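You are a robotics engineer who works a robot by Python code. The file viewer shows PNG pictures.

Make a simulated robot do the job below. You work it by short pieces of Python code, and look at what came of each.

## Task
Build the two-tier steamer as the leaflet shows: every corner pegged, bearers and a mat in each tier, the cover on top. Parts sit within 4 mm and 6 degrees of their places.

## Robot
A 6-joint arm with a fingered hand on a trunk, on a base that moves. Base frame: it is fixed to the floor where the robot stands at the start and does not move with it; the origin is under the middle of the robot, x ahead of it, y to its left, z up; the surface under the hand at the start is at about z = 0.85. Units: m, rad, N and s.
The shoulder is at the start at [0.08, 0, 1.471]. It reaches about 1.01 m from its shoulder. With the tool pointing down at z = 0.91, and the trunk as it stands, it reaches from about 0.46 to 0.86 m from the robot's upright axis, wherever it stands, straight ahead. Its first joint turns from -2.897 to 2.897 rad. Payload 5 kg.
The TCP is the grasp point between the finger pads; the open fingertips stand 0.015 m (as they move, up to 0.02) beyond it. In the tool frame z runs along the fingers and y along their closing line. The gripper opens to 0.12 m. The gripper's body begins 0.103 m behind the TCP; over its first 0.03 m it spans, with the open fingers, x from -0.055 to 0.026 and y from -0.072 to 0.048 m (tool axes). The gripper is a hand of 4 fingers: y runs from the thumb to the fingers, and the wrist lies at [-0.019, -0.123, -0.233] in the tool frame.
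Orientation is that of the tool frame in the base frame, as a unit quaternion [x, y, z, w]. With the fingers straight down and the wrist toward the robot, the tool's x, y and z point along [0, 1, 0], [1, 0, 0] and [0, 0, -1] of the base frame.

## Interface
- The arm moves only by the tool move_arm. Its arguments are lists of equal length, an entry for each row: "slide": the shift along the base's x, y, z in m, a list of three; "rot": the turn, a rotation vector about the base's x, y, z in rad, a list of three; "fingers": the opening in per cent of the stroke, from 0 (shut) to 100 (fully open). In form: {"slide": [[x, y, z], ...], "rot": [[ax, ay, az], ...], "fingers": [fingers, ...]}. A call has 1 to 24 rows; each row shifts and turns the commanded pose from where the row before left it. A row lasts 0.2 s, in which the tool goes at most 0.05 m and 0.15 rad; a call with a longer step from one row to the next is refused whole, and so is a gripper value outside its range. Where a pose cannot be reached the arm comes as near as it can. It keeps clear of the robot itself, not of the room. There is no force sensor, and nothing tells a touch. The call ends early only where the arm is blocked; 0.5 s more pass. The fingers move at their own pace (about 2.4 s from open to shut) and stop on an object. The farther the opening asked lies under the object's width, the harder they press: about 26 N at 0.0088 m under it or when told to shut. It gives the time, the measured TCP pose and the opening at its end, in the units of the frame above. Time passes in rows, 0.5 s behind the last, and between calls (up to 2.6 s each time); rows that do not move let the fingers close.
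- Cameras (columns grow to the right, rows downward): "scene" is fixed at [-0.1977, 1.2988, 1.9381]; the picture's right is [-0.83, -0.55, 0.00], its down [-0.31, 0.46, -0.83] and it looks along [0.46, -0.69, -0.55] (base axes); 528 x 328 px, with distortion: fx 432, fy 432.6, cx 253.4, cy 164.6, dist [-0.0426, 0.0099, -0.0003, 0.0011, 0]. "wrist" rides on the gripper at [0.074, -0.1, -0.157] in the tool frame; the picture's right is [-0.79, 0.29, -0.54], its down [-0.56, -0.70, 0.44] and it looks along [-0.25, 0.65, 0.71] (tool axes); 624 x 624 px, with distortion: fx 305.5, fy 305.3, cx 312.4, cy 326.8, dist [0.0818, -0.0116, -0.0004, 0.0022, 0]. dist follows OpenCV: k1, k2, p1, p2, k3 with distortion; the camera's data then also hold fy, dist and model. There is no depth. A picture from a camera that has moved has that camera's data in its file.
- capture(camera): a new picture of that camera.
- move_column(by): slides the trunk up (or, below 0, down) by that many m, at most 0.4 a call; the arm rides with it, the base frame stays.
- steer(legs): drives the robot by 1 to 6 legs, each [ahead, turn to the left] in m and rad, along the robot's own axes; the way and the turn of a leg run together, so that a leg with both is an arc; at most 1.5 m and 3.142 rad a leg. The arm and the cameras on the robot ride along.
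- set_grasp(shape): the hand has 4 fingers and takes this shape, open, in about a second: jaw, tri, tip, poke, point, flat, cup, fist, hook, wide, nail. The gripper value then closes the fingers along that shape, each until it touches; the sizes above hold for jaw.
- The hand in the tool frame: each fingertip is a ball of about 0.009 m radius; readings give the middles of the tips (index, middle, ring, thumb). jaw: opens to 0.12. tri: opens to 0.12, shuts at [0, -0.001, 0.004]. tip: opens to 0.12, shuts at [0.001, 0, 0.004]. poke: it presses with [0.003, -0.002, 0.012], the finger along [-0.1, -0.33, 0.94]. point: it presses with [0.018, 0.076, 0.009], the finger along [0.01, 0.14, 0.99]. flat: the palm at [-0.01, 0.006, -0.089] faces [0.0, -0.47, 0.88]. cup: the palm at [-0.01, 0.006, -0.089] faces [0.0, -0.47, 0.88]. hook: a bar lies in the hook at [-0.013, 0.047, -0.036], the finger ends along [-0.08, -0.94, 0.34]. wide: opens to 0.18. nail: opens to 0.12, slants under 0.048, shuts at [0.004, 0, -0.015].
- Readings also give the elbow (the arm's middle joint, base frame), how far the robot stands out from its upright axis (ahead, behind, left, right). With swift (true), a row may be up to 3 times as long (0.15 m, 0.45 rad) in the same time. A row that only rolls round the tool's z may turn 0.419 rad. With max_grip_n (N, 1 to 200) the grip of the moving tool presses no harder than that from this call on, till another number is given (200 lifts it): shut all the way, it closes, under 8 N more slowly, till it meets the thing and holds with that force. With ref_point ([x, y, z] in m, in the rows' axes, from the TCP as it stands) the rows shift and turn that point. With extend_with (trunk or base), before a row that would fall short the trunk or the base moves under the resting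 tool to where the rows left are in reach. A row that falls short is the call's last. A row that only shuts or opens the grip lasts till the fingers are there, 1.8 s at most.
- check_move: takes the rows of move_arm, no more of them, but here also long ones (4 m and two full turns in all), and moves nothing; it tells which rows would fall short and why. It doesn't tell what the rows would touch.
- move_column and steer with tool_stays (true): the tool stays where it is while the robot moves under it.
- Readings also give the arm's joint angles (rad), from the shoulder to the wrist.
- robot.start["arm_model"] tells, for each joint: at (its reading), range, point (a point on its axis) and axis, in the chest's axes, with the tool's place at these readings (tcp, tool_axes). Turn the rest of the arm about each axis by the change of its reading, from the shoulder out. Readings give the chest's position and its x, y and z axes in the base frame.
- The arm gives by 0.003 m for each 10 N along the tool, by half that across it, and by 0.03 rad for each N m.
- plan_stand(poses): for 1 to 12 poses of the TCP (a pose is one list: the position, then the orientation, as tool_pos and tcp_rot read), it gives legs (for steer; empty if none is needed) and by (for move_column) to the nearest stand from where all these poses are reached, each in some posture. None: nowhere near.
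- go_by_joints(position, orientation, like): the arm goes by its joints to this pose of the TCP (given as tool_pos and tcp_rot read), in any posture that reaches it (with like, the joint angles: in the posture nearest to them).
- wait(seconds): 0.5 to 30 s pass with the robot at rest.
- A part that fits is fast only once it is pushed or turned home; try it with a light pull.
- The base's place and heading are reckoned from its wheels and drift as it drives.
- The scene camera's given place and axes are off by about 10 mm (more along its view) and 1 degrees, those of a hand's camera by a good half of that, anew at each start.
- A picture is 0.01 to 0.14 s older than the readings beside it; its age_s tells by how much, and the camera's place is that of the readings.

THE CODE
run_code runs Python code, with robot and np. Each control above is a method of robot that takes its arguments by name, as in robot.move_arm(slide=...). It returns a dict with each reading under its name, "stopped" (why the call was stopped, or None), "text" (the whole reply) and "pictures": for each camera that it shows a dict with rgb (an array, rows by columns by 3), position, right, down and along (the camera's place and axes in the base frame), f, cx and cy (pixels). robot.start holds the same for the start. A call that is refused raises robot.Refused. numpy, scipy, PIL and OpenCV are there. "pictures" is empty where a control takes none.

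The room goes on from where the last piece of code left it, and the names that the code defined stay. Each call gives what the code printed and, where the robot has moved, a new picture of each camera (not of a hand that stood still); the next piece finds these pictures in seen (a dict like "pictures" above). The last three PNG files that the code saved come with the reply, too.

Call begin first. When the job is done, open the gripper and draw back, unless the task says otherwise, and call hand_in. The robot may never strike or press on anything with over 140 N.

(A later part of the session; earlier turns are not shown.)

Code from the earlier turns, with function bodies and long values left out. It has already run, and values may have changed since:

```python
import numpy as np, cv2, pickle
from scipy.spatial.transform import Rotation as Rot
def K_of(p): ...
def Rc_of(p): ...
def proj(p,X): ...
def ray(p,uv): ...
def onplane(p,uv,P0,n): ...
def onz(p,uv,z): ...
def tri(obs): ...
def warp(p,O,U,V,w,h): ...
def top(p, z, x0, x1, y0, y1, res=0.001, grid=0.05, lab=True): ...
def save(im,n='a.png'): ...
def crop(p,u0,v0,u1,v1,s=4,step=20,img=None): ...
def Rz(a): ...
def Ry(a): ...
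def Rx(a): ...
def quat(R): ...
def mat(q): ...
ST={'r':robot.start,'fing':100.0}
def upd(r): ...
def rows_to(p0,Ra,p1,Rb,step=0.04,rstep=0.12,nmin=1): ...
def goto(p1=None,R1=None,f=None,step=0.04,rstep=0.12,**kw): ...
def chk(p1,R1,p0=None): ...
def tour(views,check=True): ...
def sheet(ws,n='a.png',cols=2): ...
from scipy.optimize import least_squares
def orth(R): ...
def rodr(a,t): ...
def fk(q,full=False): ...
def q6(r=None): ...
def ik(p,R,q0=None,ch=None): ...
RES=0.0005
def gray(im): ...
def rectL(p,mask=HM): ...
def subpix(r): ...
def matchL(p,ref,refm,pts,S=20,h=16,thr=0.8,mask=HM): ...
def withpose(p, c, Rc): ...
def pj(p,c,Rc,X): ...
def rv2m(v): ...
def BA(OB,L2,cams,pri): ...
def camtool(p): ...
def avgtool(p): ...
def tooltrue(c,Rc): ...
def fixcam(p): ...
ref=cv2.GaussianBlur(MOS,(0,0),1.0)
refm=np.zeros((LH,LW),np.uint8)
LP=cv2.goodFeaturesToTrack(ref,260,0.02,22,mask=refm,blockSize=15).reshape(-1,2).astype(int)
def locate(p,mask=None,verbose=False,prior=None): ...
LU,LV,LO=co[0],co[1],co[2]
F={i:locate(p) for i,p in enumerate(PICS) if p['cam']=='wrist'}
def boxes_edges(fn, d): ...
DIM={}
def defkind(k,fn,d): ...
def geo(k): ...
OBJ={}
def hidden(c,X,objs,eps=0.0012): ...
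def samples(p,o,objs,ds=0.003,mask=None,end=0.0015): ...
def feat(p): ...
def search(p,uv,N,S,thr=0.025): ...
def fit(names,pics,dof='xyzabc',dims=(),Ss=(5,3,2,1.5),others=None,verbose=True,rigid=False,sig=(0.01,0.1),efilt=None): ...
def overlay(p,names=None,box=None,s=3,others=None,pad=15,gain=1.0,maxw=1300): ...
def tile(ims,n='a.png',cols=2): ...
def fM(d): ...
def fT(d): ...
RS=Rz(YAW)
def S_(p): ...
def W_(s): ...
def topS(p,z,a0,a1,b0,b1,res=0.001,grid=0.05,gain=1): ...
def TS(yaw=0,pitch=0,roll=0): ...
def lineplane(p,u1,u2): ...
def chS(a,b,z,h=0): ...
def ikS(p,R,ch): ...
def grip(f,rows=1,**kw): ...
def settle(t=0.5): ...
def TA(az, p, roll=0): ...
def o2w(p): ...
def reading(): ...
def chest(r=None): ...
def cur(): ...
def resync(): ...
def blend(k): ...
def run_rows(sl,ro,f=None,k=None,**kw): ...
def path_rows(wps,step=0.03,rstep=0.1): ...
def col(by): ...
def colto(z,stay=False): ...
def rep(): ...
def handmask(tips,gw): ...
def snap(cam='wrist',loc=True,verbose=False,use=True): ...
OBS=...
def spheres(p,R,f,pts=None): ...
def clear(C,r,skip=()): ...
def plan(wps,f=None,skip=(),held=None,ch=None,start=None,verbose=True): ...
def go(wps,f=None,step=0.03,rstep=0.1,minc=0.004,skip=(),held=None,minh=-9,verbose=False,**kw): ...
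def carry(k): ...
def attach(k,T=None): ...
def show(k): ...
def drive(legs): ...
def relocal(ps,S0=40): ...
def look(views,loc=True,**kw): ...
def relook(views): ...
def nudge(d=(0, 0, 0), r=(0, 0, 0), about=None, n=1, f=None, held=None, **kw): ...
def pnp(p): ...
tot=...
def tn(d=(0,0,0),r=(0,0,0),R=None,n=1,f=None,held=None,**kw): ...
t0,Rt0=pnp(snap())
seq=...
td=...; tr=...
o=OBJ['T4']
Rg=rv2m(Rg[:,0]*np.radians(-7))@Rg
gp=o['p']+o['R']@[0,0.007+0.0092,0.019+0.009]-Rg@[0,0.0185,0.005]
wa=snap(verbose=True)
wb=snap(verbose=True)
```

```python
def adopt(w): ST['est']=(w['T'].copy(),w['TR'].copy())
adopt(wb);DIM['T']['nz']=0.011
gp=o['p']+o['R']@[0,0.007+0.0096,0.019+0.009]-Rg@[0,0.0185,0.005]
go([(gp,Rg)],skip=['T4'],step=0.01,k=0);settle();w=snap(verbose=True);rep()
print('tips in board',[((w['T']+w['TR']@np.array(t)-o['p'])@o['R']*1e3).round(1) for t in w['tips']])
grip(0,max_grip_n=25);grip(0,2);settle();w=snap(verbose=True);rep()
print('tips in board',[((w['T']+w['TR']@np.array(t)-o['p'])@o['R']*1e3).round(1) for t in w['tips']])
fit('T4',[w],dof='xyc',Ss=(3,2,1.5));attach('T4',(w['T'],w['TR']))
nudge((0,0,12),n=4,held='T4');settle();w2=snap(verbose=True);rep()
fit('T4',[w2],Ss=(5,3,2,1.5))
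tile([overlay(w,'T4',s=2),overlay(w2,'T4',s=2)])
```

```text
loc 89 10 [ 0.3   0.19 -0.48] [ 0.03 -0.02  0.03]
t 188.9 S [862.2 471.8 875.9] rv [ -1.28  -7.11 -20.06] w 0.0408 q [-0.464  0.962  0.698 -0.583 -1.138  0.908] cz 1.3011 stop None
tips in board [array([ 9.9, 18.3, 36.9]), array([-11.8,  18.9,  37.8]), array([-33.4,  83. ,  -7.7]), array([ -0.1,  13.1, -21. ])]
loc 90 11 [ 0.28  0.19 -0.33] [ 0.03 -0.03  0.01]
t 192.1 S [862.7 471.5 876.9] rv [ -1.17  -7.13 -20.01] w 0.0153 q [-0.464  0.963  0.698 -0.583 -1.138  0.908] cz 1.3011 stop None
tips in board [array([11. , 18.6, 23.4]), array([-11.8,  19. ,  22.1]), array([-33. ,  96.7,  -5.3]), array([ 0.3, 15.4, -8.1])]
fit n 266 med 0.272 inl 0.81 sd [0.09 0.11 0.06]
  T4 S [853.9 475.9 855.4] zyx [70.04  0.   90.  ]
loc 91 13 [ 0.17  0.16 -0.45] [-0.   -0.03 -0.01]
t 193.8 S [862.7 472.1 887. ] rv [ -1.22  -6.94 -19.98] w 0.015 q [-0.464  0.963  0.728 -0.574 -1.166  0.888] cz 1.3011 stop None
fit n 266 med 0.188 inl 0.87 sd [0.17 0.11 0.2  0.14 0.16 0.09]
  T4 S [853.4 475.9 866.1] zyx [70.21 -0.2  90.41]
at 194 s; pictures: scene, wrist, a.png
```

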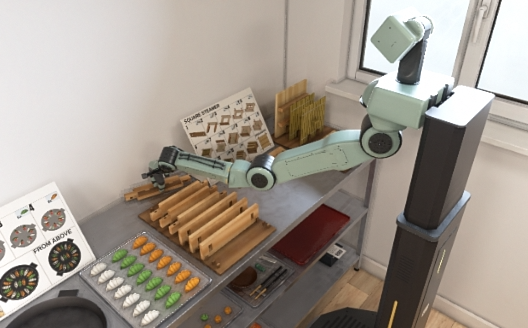

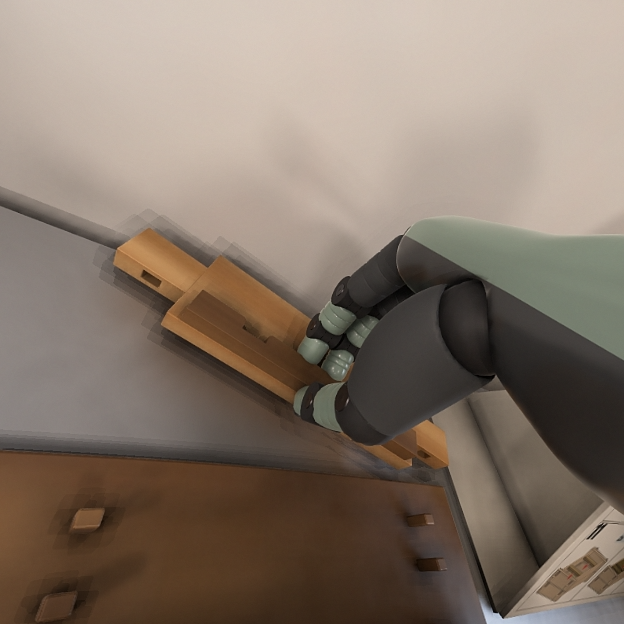

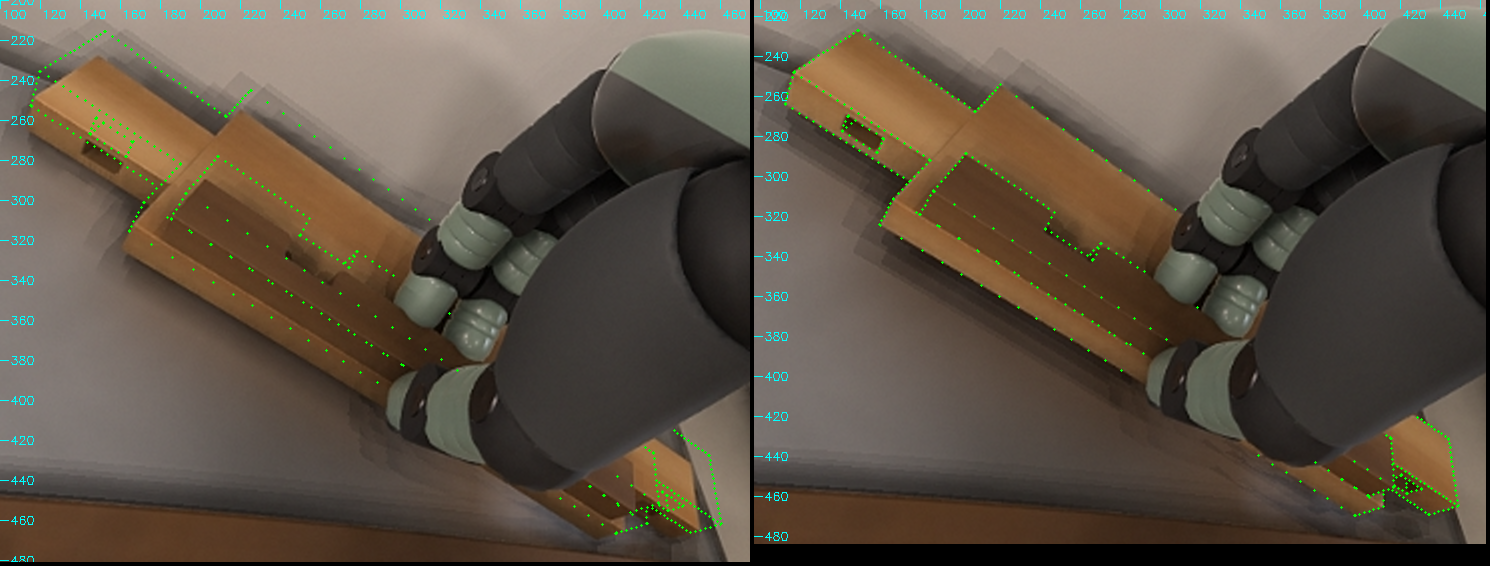

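```python
attach('T4',(w2['T'],w2['TR']));adopt(w2)
nudge((0,0,-10.5),n=4,held='T4');grip(28);nudge((0,0,-2.5));grip(0);grip(0,2);settle();w=snap(verbose=True);rep()
fit('T4',[w],dof='xyzc',Ss=(3,2,1.5))
def tipsin(k,w): o=OBJ[k];print('tips in',k,[((w['T']+w['TR']@np.array(t)-o['p'])@o['R']*1e3).round(1) for t in w['tips']])
tipsin('T4',w);attach('T4',(w['T'],w['TR']))
nudge((0,0,15),n=4,held='T4');settle(3);w2=snap(verbose=True);rep()
fit('T4',[w2],Ss=(5,3,2,1.5));tipsin('T4',w2);attach('T4',(w2['T'],w2['TR']))
tile([overlay(w2,'T4',s=3)])
```

```text
off by [ 1.2 -0.7  4. ] [ 0.01 -0.42 -0.09]
  off by [-0.6 -0.6  4.3] [ 0.15 -0.42 -0.08]
loc 92 0 [ 0.  0. -0.] [-0.  0. -0.]
t 199.3 S [862.2 471.6 878. ] rv [ -0.96  -7.35 -20.06] w 0.0102 q [-0.464  0.96   0.703 -0.583 -1.136  0.909] cz 1.302 stop None
fit n 151 med 0.27 inl 0.67 sd [0.2  0.12 0.15 0.1 ]
  T4 S [851.2 475.6 857.1] zyx [70.46 -0.2  90.41]
tips in T4 [array([11.8, 17.2, 24.1]), array([-11. ,  18.5,  23.4]), array([-33.4,  96.2,  -5.1]), array([ 0.1, 14.6, -8.1])]
loc 93 15 [ 0.38 -0.02 -0.17] [-0.   -0.03  0.01]
t 203.5 S [862.4 472.4 890. ] rv [ -1.23  -7.02 -19.96] w 0.0094 q [-0.464  0.962  0.74  -0.571 -1.173  0.881] cz 1.301 stop None
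fit n 268 med 0.198 inl 0.89 sd [0.18 0.12 0.22 0.15 0.16 0.09]
  T4 S [851.3 476.  868.5] zyx [71.13  0.72 90.85]
tips in T4 [array([11.3, 17.9, 24.4]), array([-11.2,  19.1,  25.4]), array([-34.4,  96.7,  -4.1]), array([ 0.1, 15.1, -7.5])]
at 204 s; pictures: scene, wrist, a.png
```

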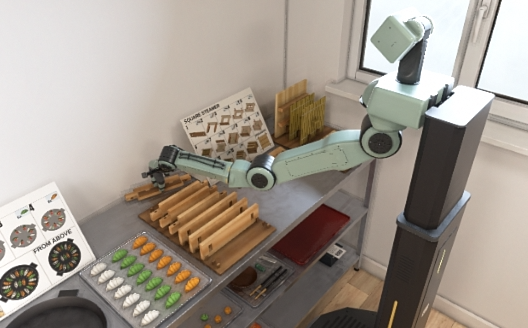

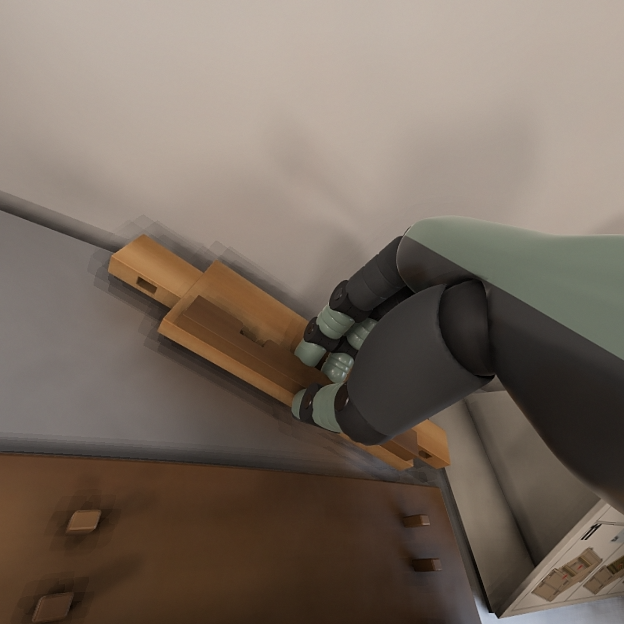

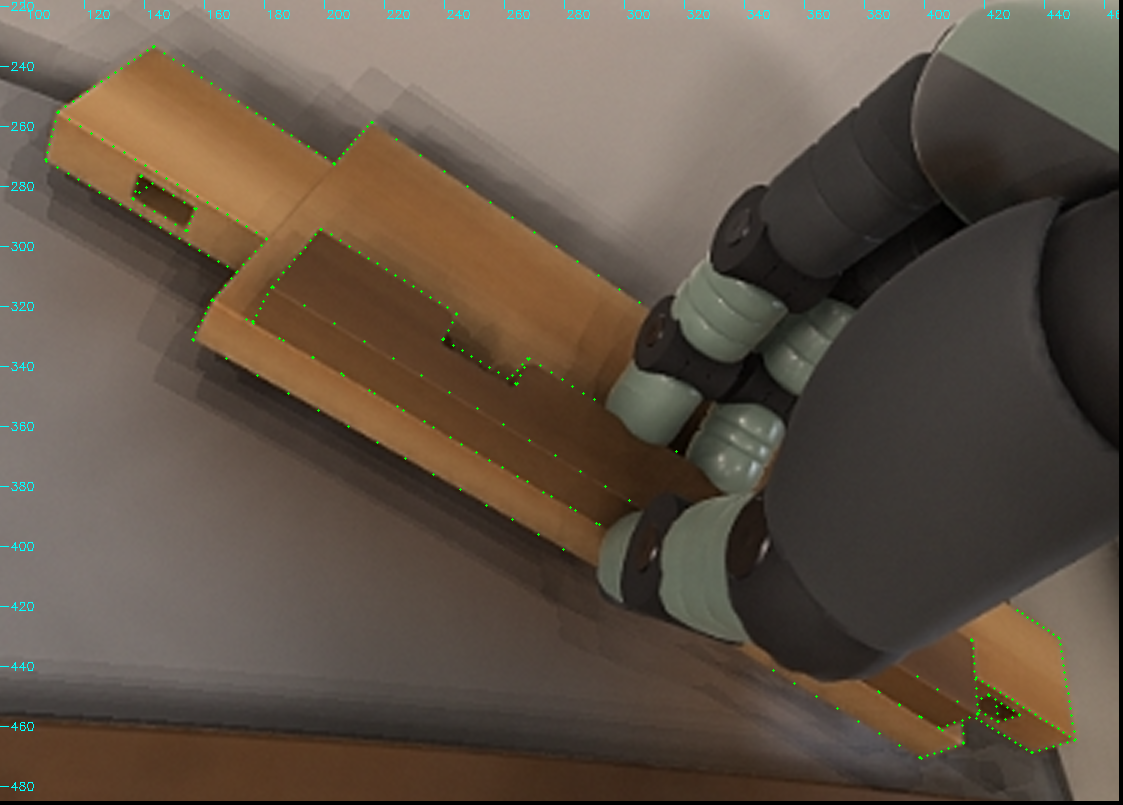

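```python
adopt(w2)
def held_goal(k,p,R):
    o=OBJ[k];Rt=R@o['hR'].T;return np.array(p)-Rt@o['hp'],Rt
def measure(k,verbose=True,Ss=(4,2.5,1.5),others=None,**kw):
    settle();w=snap();o=OBJ[k];o['p']=w['T']+w['TR']@o['hp'];o['R']=w['TR']@o['hR'];hp,hR=o['hp'].copy(),o['hR'].copy()
    fit(k,[w],Ss=Ss,verbose=verbose,others=others,**kw);attach(k,(w['T'],w['TR']));adopt(w)
    if verbose:print('  nL',w['nL'],'in-hand change',((o['hp']-hp)*1e3).round(1),np.degrees(Rot.from_matrix(o['hR']@hR.T).as_rotvec()).round(2))
    return w
p,R=cur()
go([(W_([0.85,0.47,0.975]),None),(W_([0.76,0.44,1.0]),RS@Rz(-15)@RS.T@R)],held='T4',step=0.012,rstep=0.04,verbose=True,minh=0.005)
w=measure('T4')
colto(1.50,stay=True)
drive([[-0.11,0]]);carry('T4');colto(1.555,stay=True);carry('T4');rep()
settle();w=snap(loc=False);relocal([w]);w=measure('T4');save(overlay(w,['T4','M1','M4','M3','M2','T1'],box=(0,0,624,624),s=1.6))
```

```text
plan [850. 470. 975.] marg 0.62 dq 0.06 clear 43 ('table', 9) held 13 back
  plan [ 760.  440. 1000.] marg 0.26 dq 0.09 clear 60 ('T3', 9) held 7 leaf
fit n 268 med 0.178 inl 0.96 sd [0.19 0.12 0.2  0.16 0.15 0.09]
  T4 S [750.2 444.9 978.7] zyx [55.73  1.1  90.79]
  nL 5 in-hand change [0.2 0.2 0.2] [-0.11 -0.22  0.45]
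stop None base S [-0.1023  0.2085  0.    ] hd -0.9344592537231033
t 214.5 S [ 652.6  440.  1000.1] rv [ -1.98  -6.88 -34.96] w 0.01 q [-0.532  0.668  0.892 -0.721 -1.258  1.253] cz 1.5553 stop None
reloc [21] dx [-1.5   0.28] dyaw 0.085 med 0.018
loc 95 21 [-0.    0.   -0.32] [ 0.    0.01 -0.  ]
fit n 275 med 0.164 inl 0.93 sd [0.18 0.11 0.2  0.16 0.14 0.09]
  T4 S [640.2 446.8 978.6] zyx [55.11  1.37 90.59]
  nL 21 in-hand change [-0.5 -0.  -0.1] [-0.25 -0.68  0.49]
at 216 s; pictures: scene, wrist, a.png
```

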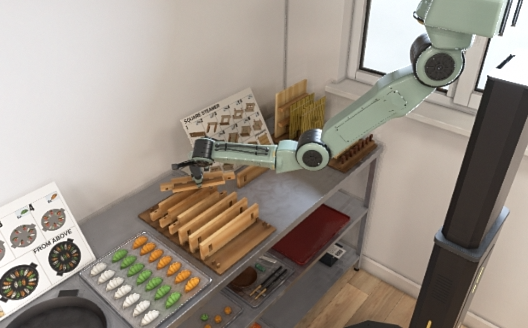

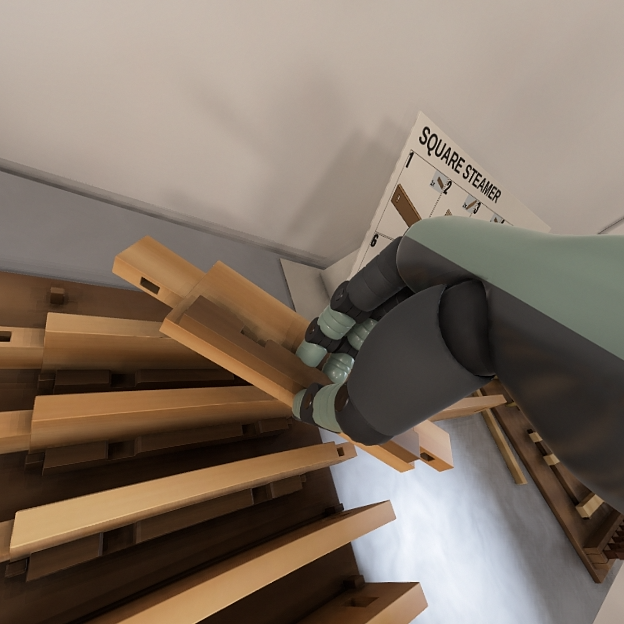

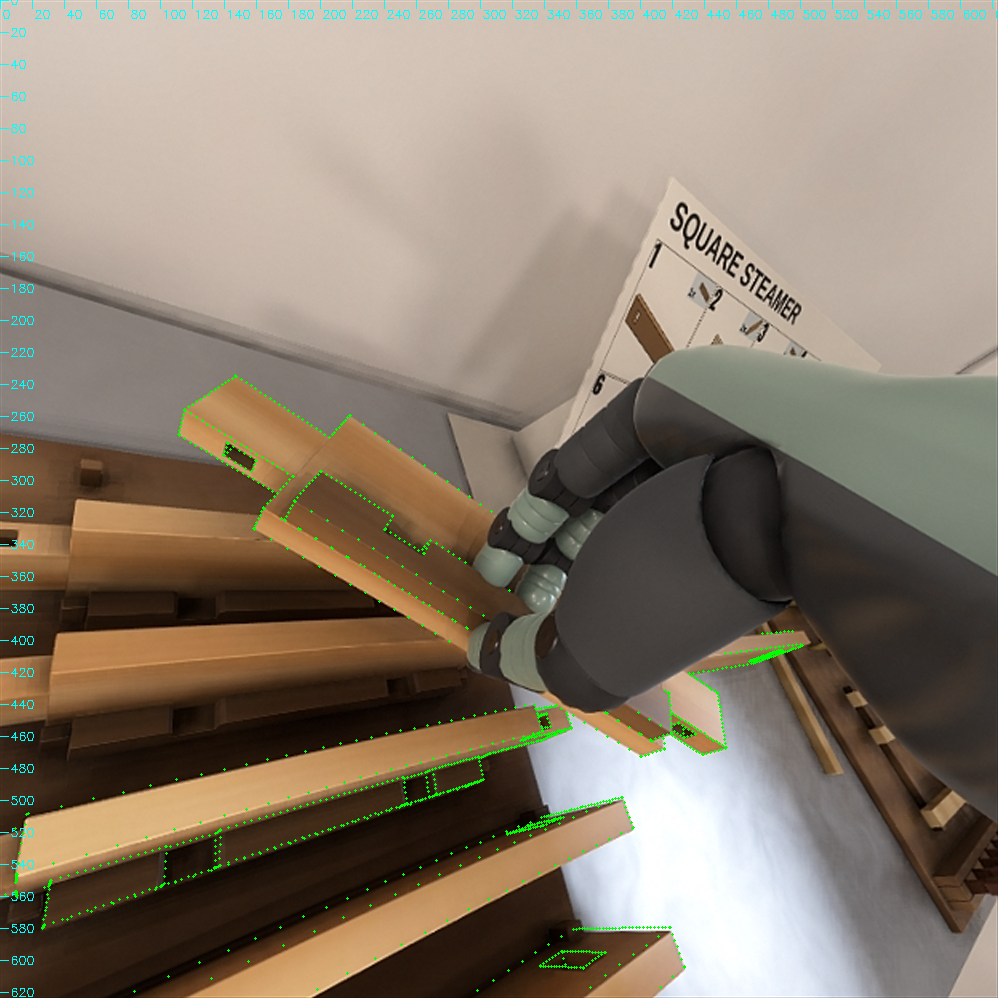

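```python
Rflat=RS@np.array([[1,0,0],[0,0,-1],[0,1,0.]])
print(S_(Rflat.T))
p1,R1=held_goal('T4',W_([0.534,0.393,0.936+0.025]),Rflat)
go([(p1,R1)],held='T4',step=0.012,rstep=0.04,verbose=True,minh=0.005)
w=measure('T4')
fit(['M2','M3','M4'],[w],dof='xyzc',Ss=(3,2,1.5),rigid=True)
save(overlay(w,['T4','M1','M4','M3','M2','T1'],box=(0,0,624,624),s=1.6))
```

```text
[[ 1. -0.  0.]
 [ 0.  0.  1.]
 [ 0. -1.  0.]]
  plan [534. 381. 982.] marg 0.16 dq 0.07 clear 41 ('M3', 6) held 25 M3
fit n 269 med 0.169 inl 0.9 sd [0.13 0.17 0.21 0.19 0.1  0.08]
  T4 S [534.3 392.5 961.4] zyx [ 1.16 -0.08 89.88]
  nL 106 in-hand change [-0.6 -0.1  0.1] [-0.24  0.3  -1.12]
fit n 207 med 0.208 inl 0.89 sd [0.18 0.31 0.34 0.11]
  M2 S [452.  477.9 858.4] zyx [90.06  0.    0.  ]
  M3 S [506.2 477.9 858. ] zyx [90.07  0.    0.  ]
  M4 S [560.3 478.2 857.5] zyx [90.04  0.    0.  ]
at 222 s; pictures: scene, wrist, a.png
```

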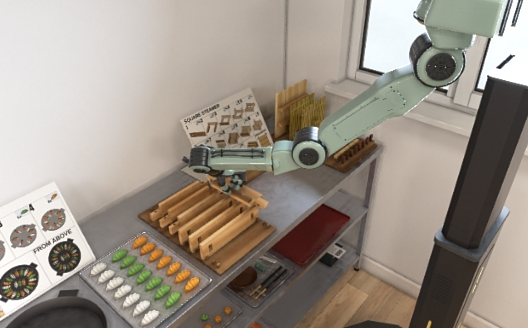

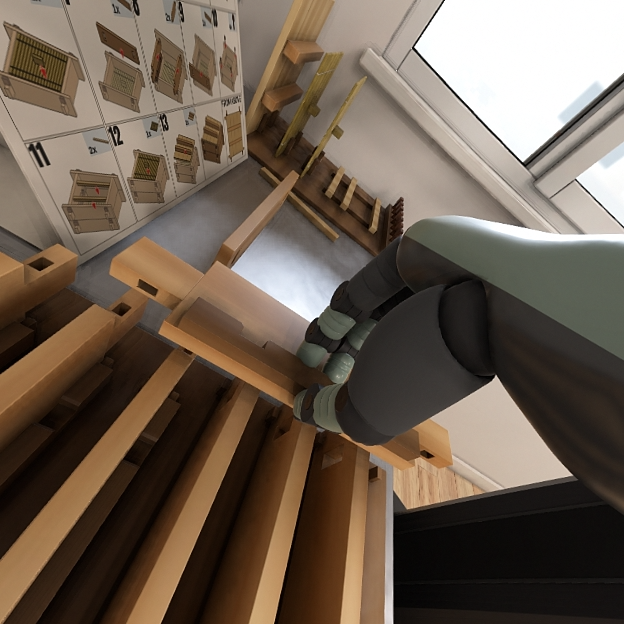

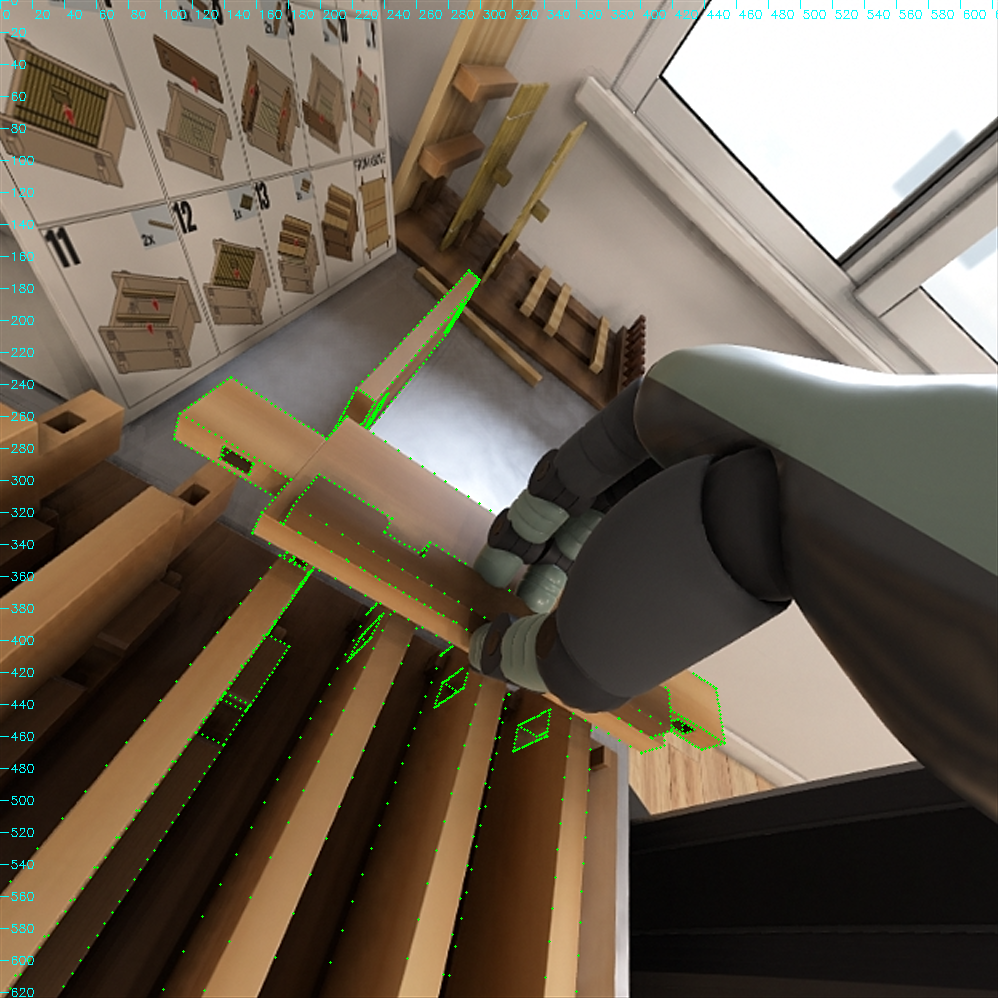

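```python
p1,R1=held_goal('T4',W_([0.534,0.393,0.9355]),Rflat)
go([(p1,R1)],held='T4',step=0.006,k=0)
w=measure('T4')
grip(30);nudge((0,0,50),n=3)
ws=look([([0.52,0.36,1.03],TS(-45)),([0.53,0.30,1.05],TS(0)),([0.56,0.22,1.05],TS(45))])
relocal(ws);ws=[F[w['id']] for w in ws]
fit('T4',ws,Ss=(4,2.5,1.5));fit(['M2','M3','M4','T1'],ws,dof='xyzc',Ss=(3,2,1.5))
tile([overlay(w,['T4'],s=2) for w in ws],cols=2)
```

```text
fit n 271 med 0.146 inl 0.87 sd [0.13 0.17 0.21 0.2  0.1  0.09]
  T4 S [534.1 393.1 935.9] zyx [ 0.09 -0.04 90.09]
  nL 92 in-hand change [ 0.1 -0.  -0.1] [ 0.17 -0.1   0.07]
reloc [181, 27, 65] dx [1.09 0.18] dyaw 0.029 med 0.034
loc 99 177 [ 0.27 -0.29 -0.63] [-0.01  0.04 -0.02]
loc 100 26 [-0.07  0.25 -0.12] [ 0.03 -0.01  0.02]
loc 101 65 [-0.18 -0.   -0.74] [0.   0.02 0.01]
fit n 1129 med 0.189 inl 0.86 sd [0.06 0.05 0.13 0.2  0.07 0.03]
  T4 S [534.2 393.4 936.2] zyx [ 0.31 -0.04 90.09]
fit n 1142 med 0.169 inl 0.81 sd [0.13 0.56 0.79 0.05]
  M2 S [452.7 478.2 859.9] zyx [90.03  0.    0.  ]
  M3 S [506.8 478.2 859.5] zyx [89.97  0.    0.  ]
  M4 S [561.1 478.7 858.6] zyx [90.  0.  0.]
  T1 S [615.3 478.4 859. ] zyx [90.01 -0.05 -0.23]
at 234 s; pictures: scene, wrist, a.png
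```

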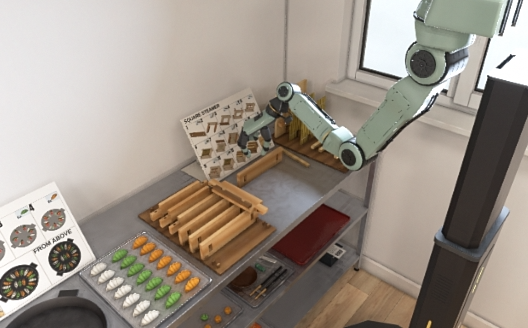

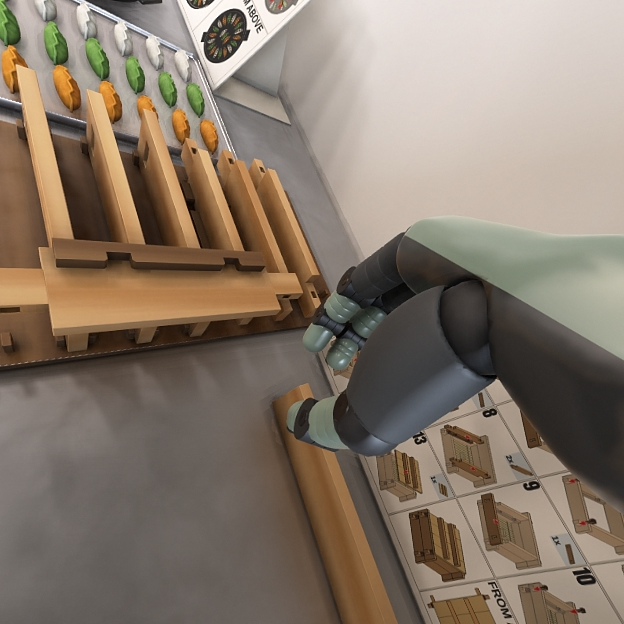

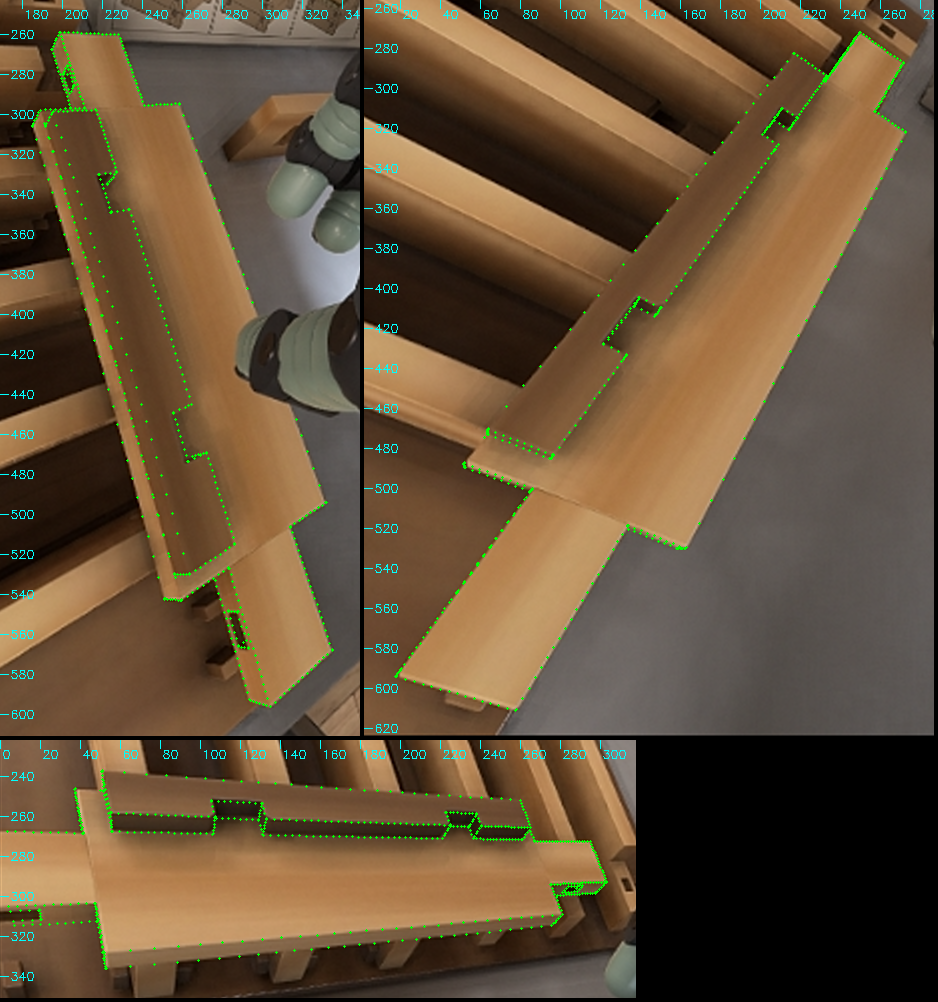

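```python
fit('T4',ws,dof='xyzc',dims=[('T',k) for k in 'lw l1 n0 n1 nz ll'.split()],Ss=(1.5,1.2))
DIM['T']['l0']=0.0001
o=OBJ['T4'];oS=S_(o['p'])
for az in (90,80):
  Rg=TA(az,25);th0=W_([oS[0],oS[1]-0.054,0.917]);p0=th0+Rg@[0,0.0315,-0.004]
  thf=W_([oS[0],oS[1]-0.0527,0.9437]);pf=thf+Rg@[0,0.016,-0.004]
  for cz in (1.555,1.45,1.38,1.3):
    cp,cR=chest();ch=(np.r_[cp[:2],cz],cR);pre=p0+W_([0,-0.05,0.0]);q,m=ik(pre+[0,0,0.08],Rg,q0=[0.3,0.5,1.5,1.3,-1.5,-1.5],ch=ch)
    print(az,cz,q.round(2),m.round(2),S_(fk(q,True)[2][2]@cR.T+ch[0]))
    plan([(pre,Rg),(p0,Rg),(pf+[0,0,0.06],Rg),(W_([0.534,0.25,1.02]),TA(az,90))],f=37,skip=['T4'],ch=ch,start=(pre+[0,0,0.08],Rg,q))
```

```text
fit n 1071 med 0.177 inl 0.93 sd [0.06 0.04 0.1  0.03]
  T4 S [534.2 393.4 936.1] zyx [ 0.31 -0.04 90.09]
{'T.lw': np.float64(12.0), 'T.l1': np.float64(18.85), 'T.n0': np.float64(41.29), 'T.n1': np.float64(58.8), 'T.nz': np.float64(9.92), 'T.ll': np.float64(180.1)}
Traceback (most recent call last):
  File "code38", line 10, in <module>
    print(az,cz,q.round(2),m.round(2),S_(fk(q,True)[2][2]@cR.T+ch[0]))
                           ^^^^^^^
AttributeError: 'int' object has no attribute 'round'
at 234 s; pictures: none, as the robot has not moved
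```

```python
DIM['T'].update(lw=0.012,l1=0.019,n0=0.0413,n1=0.0587,nz=0.010,ll=0.18)
for az in (90,80):
  Rg=TA(az,25);th0=W_([oS[0],oS[1]-0.054,0.917]);p0=th0+Rg@[0,0.0315,-0.004]
  thf=W_([oS[0],oS[1]-0.0527,0.9437]);pf=thf+Rg@[0,0.016,-0.004]
  for cz in (1.45,1.38,1.3):
    cp,cR=chest();ch=(np.r_[cp[:2],cz],cR);pre=p0+W_([0,-0.05,0.0]);q,m=ik(pre+[0,0,0.08],Rg,q0=[0.3,0.5,1.5,1.3,-1.5,-1.5],ch=ch)
    print(az,cz,q.round(2),round(m,2),S_(fk(q,True)[2][2]@cR.T+ch[0]))
    plan([(pre,Rg),(p0,Rg),(pf+[0,0,0.06],Rg),(W_([0.534,0.25,1.02]),TA(az,90))],f=37,skip=['T4'],ch=ch,start=(pre+[0,0,0.08],Rg,q))
```

```text
90 1.45 [ 0.27  0.7   0.52  1.68 -1.9  -1.87] 0.11 [0.2585 0.1204 1.1651]
  plan [534. 299. 947.] marg -9.00 dq 0.48 clear 29 ('M1', 16)
  plan [534. 349. 947.] marg -9.00 dq 0.03 clear 10 ('M4', 9)
  plan [ 534.  344. 1020.] marg -9.00 dq 0.21 clear 11 ('M4', 9)
  plan [ 534.  250. 1020.] marg -1.06 dq 0.13 clear 56 ('M3', 9)
90 1.38 [ 0.27  0.6   0.93  1.78 -1.85 -1.55] 0.16 [0.2286 0.1289 1.0663]
  plan [534. 299. 947.] marg 0.10 dq 0.21 clear 29 ('M1', 16)
  plan [534. 349. 947.] marg 0.13 dq 0.08 clear 10 ('M4', 9)
  plan [ 534.  344. 1020.] marg 0.20 dq 0.13 clear 11 ('M4', 9)
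  plan [ 534.  250. 1020.] marg -0.12 dq 0.08 clear 56 ('M3', 9)
90 1.3 [ 0.27  0.59  1.18  1.84 -1.79 -1.31] 0.21 [0.2261 0.1296 0.9841]
  plan [534. 299. 947.] marg 0.16 dq 0.07 clear 29 ('M1', 16)
  plan [534. 349. 947.] marg 0.18 dq 0.03 clear 10 ('M4', 9)
  plan [ 534.  344. 1020.] marg 0.25 dq 0.06 clear 11 ('M4', 9)
  plan [ 534.  250. 1020.] marg -0.23 dq 0.08 clear 56 ('M3', 9)
80 1.45 [ 0.29  0.5   0.89  1.76 -1.73 -1.72] 0.28 [0.1961 0.1332 1.1119]
  plan [536. 299. 947.] marg -9.00 dq 0.21 clear 30 ('table', 16)
  plan [536. 349. 947.] marg -9.00 dq 0.20 clear 10 ('M4', 9)
  plan [ 535.  344. 1020.] marg 0.32 dq 0.29 clear 11 ('M3', 9)
  plan [ 534.  250. 1020.] marg 0.06 dq 0.08 clear 55 ('M3', 9)
80 1.38 [ 0.29  0.46  1.17  1.79 -1.68 -1.49] 0.33 [0.183  0.1372 1.0329]
  plan [536. 299. 947.] marg 0.27 dq 0.10 clear 30 ('table', 16)
  plan [536. 349. 947.] marg 0.30 dq 0.03 clear 10 ('M4', 9)
  plan [ 535.  344. 1020.] marg 0.37 dq 0.08 clear 11 ('M3', 9)
  plan [ 534.  250. 1020.] marg -0.06 dq 0.07 clear 55 ('M3', 9)
80 1.3 [ 0.29  0.48  1.38  1.81 -1.63 -1.27] 0.38 [0.1873 0.1359 0.9558]
  plan [536. 299. 947.] marg 0.33 dq 0.06 clear 30 ('table', 16)
  plan [536. 349. 947.] marg 0.36 dq 0.03 clear 10 ('M4', 9)
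  plan [ 535.  344. 1020.] marg 0.43 dq 0.05 clear 11 ('M3', 9)
  plan [ 534.  250. 1020.] marg -0.18 dq 0.07 clear 55 ('M3', 9)
at 234 s; pictures: none, as the robot has not moved
```

```python
grip(37)
Rg=TA(90,25);th0=W_([oS[0],oS[1]-0.054,0.917]);p0=th0+Rg@[0,0.0315,-0.004];thf=W_([oS[0],oS[1]-0.0527,0.9437]);pf=thf+Rg@[0,0.016,-0.004];pre=p0+W_([0,-0.05,0.0])
go([(W_([0.534,0.28,1.06]),TA(75,50))],verbose=True)
cp,cR=chest();print([round(ik(*cur(),ch=(np.r_[cp[:2],cz],cR))[1],2) for cz in (1.5,1.45,1.4,1.35)])
colto(1.36,stay=True);rep()
go([(pre+[0,0,0.06],Rg),(pre,Rg)],verbose=True,step=0.015,rstep=0.06);settle();w=snap(verbose=True);rep()
save(overlay(w,['T4','M4','M3'],box=(0,0,624,624),s=1.6))
```

```text
plan [ 534.  280. 1060.] marg 0.39 dq 0.08 clear 104 ('T4', 9)
[np.float64(0.36), np.float64(0.33), np.float64(0.3), np.float64(0.28)]
t 240.2 S [ 533.2  279.7 1058.8] rv [ 25.99 -33.86  71.74] w 0.044 q [ 0.293  0.487  1.618  1.393 -1.723 -1.056] cz 1.3612 stop None
  plan [ 534.  299. 1007.] marg 0.16 dq 0.14 clear 38 ('T4', 9)
  plan [534. 299. 947.] marg 0.11 dq 0.14 clear 23 ('T4', 0)
loc 102 2 [0. 0. 0.] [ 0. -0. -0.]
t 243.7 S [534.2 298.7 947.2] rv [ 50.43 -50.88  79.52] w 0.044 q [ 0.267  0.688  0.583  1.698 -1.897 -1.826] cz 1.3612 stop None
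at 244 s; pictures: scene, wrist, a.png
```

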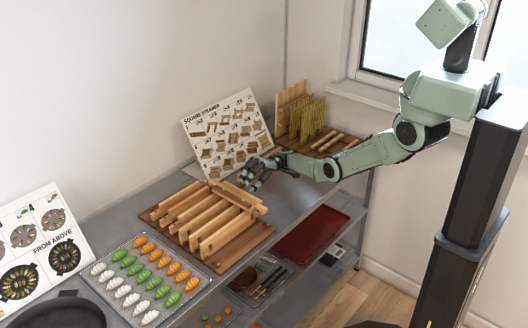

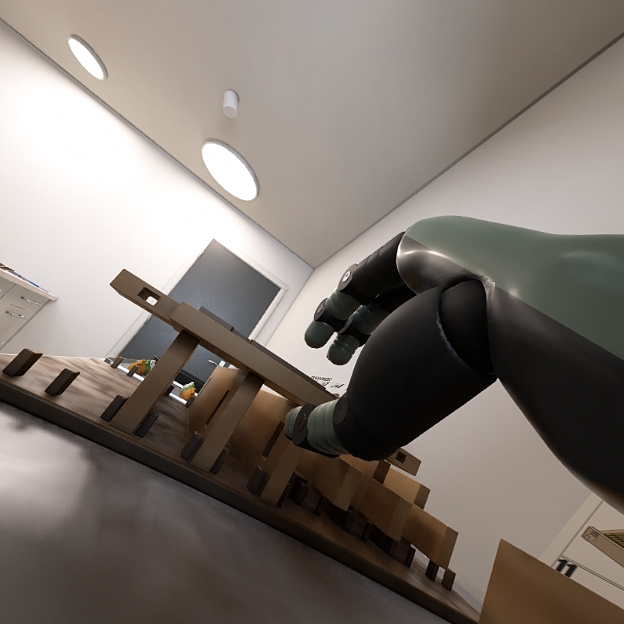

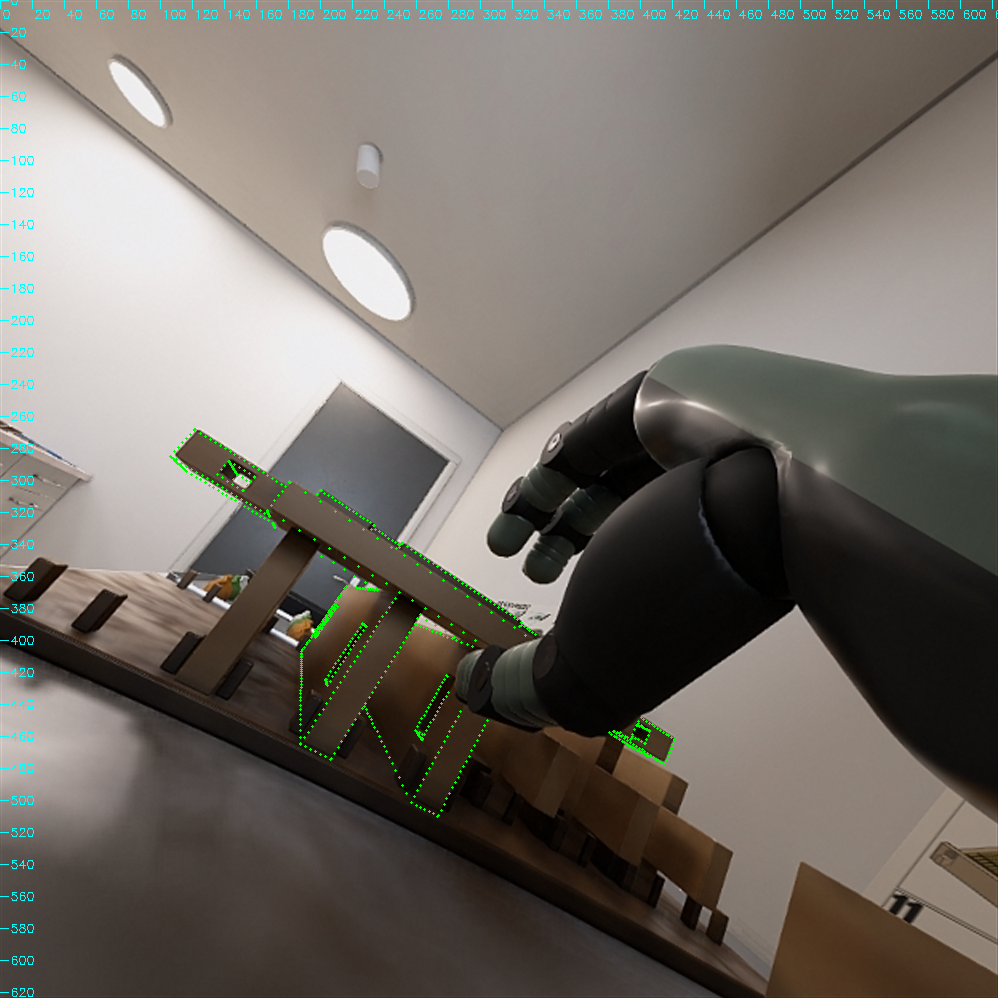

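```python
go([(pre+[0,0,-0.002],Rg),(p0+[0,0,-0.002],Rg)],skip=['T4'],step=0.01,k=0);settle();wa=snap();fit('T4',[wa],Ss=(3,2,1.5));tipsin('T4',wa)
ia=overlay(wa,['T4'],box=(60,200,460,520),s=2)
go([(pf,Rg)],skip=['T4'],step=0.004,k=0)
run_rows([[0,0,0]]*8,[[0,0,0]]*8,list(np.linspace(34,14,8)),max_grip_n=25);grip(0);grip(0,2);settle();wb=snap();rep()
o=OBJ['T4'];pv=o['p']+o['R']@[0,-0.007,0];dR=rv2m(W_([-np.radians(25),0,0]));o['p']=pv+dR@(o['p']-pv);o['R']=dR@o['R']
fit('T4',[wb],Ss=(8,5,3,2,1.5));tipsin('T4',wb)
tile([ia,overlay(wb,['T4'],box=(60,200,460,520),s=2,gain=1.4)])
```

```text
fit n 243 med 0.216 inl 0.77 sd [0.21 0.41 0.11 0.17 0.04 0.23]
  T4 S [534.  395.3 936.9] zyx [ 0.06  0.1  89.83]
tips in T4 [array([-11.3,  35.1,  29.6]), array([12.5, 34.5, 28.4]), array([ 33.8,  28.7, 108.6]), array([  0.4, -22.6,  56.7])]
t 251.8 S [534.3 342.5 960.7] rv [ 50.51 -50.94  79.52] w 0.0162 q [ 0.194  0.611  0.768  1.745 -1.812 -1.726] cz 1.3612 stop None
fit n 216 med 0.13 inl 0.96 sd [0.09 0.23 0.12 0.18 0.04 0.16]
  T4 S [535.2 401.5 935.9] zyx [-0.13 -0.03 64.1 ]
tips in T4 [array([-11.8,  13.4,  59.1]), array([10.5, 13.2, 61.1]), array([ 32.4, -10.8, 140.8]), array([ -0.8, -15. ,  62.1])]
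at 252 s; pictures: scene, wrist, a.png
```

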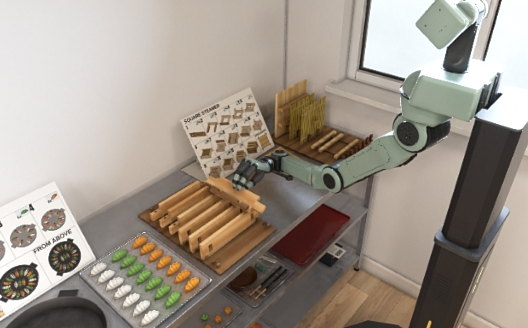

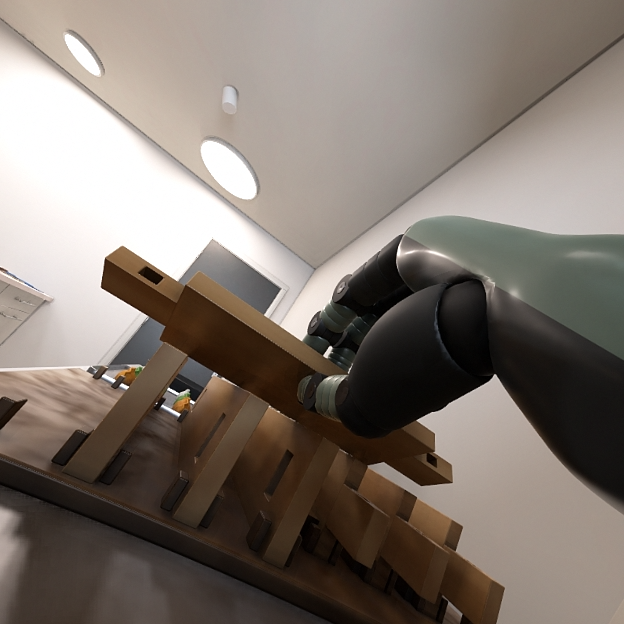

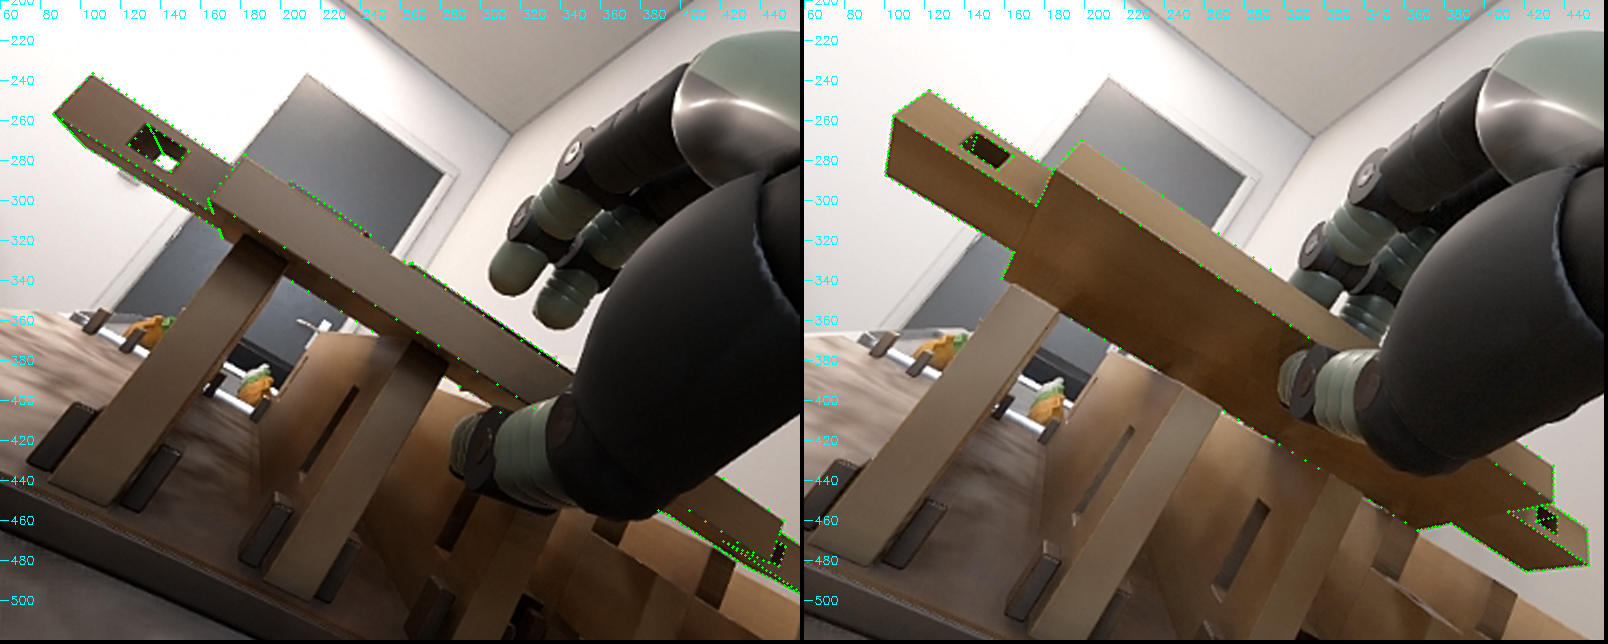

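```python
attach('T4',(wb['T'],wb['TR']));adopt(wb)
def arc(pv,axisS,ang,lift=0,n=None):
    p,R=cur();n=n or max(2,int(abs(ang)/3));w=[]
    for i in range(1,n+1):
        dR=rv2m(W_(axisS)*np.radians(ang)*i/n);w.append((pv+dR@(p-pv)+[0,0,lift*i/n],dR@R))
    return w
pv=o['p']+o['R']@[0,-0.007,0]
go(arc(pv,[-1,0,0],28,lift=0.004),held='T4',rstep=0.06);w=measure('T4');tipsin('T4',w)
cp,cR=chest();print([round(ik(*cur(),ch=(np.r_[cp[:2],cz],cR))[1],2) for cz in (1.555,1.5,1.45,1.4,1.35)])
nudge((0,0,10),n=2,held='T4');colto(1.54,stay=True);carry('T4');w=measure('T4')
pv=o['p'].copy()
go(arc(pv,[-1,0,0],36,lift=0.004),held='T4',rstep=0.06);w=measure('T4');tipsin('T4',w);rep()
save(overlay(w,['T4'],s=3))
```

```text
fit n 221 med 0.123 inl 0.94 sd [0.11 0.24 0.15 0.17 0.08 0.19]
  T4 S [535.3 402.9 936.3] zyx [-0.43  0.52 34.2 ]
  nL 0 in-hand change [ 0.4 -2.  -0. ] [1.75 0.56 0.28]
tips in T4 [array([-10.9,  13.2,  60. ]), array([10. , 12.1, 60.6]), array([ 31.5, -12.9, 140.8]), array([ -0.9, -14.9,  61.7])]
[np.float64(0.42), np.float64(0.35), np.float64(0.3), np.float64(0.26), np.float64(0.23)]
fit n 226 med 0.116 inl 0.95 sd [0.11 0.21 0.13 0.16 0.07 0.16]
  T4 S [535.5 402.8 946.8] zyx [-1.76  0.36 34.57]
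  nL 0 in-hand change [-0.8  0.1 -0.2] [-0.32 -1.    1.06]
fit n 221 med 0.087 inl 0.93 sd [0.1  0.14 0.21 0.16 0.13 0.09]
  T4 S [536.2 403.8 950.3] zyx [-1.87 -0.63 -0.76]
  nL 0 in-hand change [-0.2  0.4  0.1] [-0.46 -0.14  0.03]
tips in T4 [array([-12.1,  12.3,  59.9]), array([10.9, 13.1, 60.8]), array([ 33.4, -10.9, 140.2]), array([ -1.5, -14.8,  61.8])]
t 262.6 S [ 534.9  401.7 1013.6] rv [ 0.96 -1.02 89.95] w 0.017 q [-0.136  0.539  1.248  0.665 -1.663 -1.339] cz 1.5386 stop None
at 263 s; pictures: scene, wrist, a.png
```

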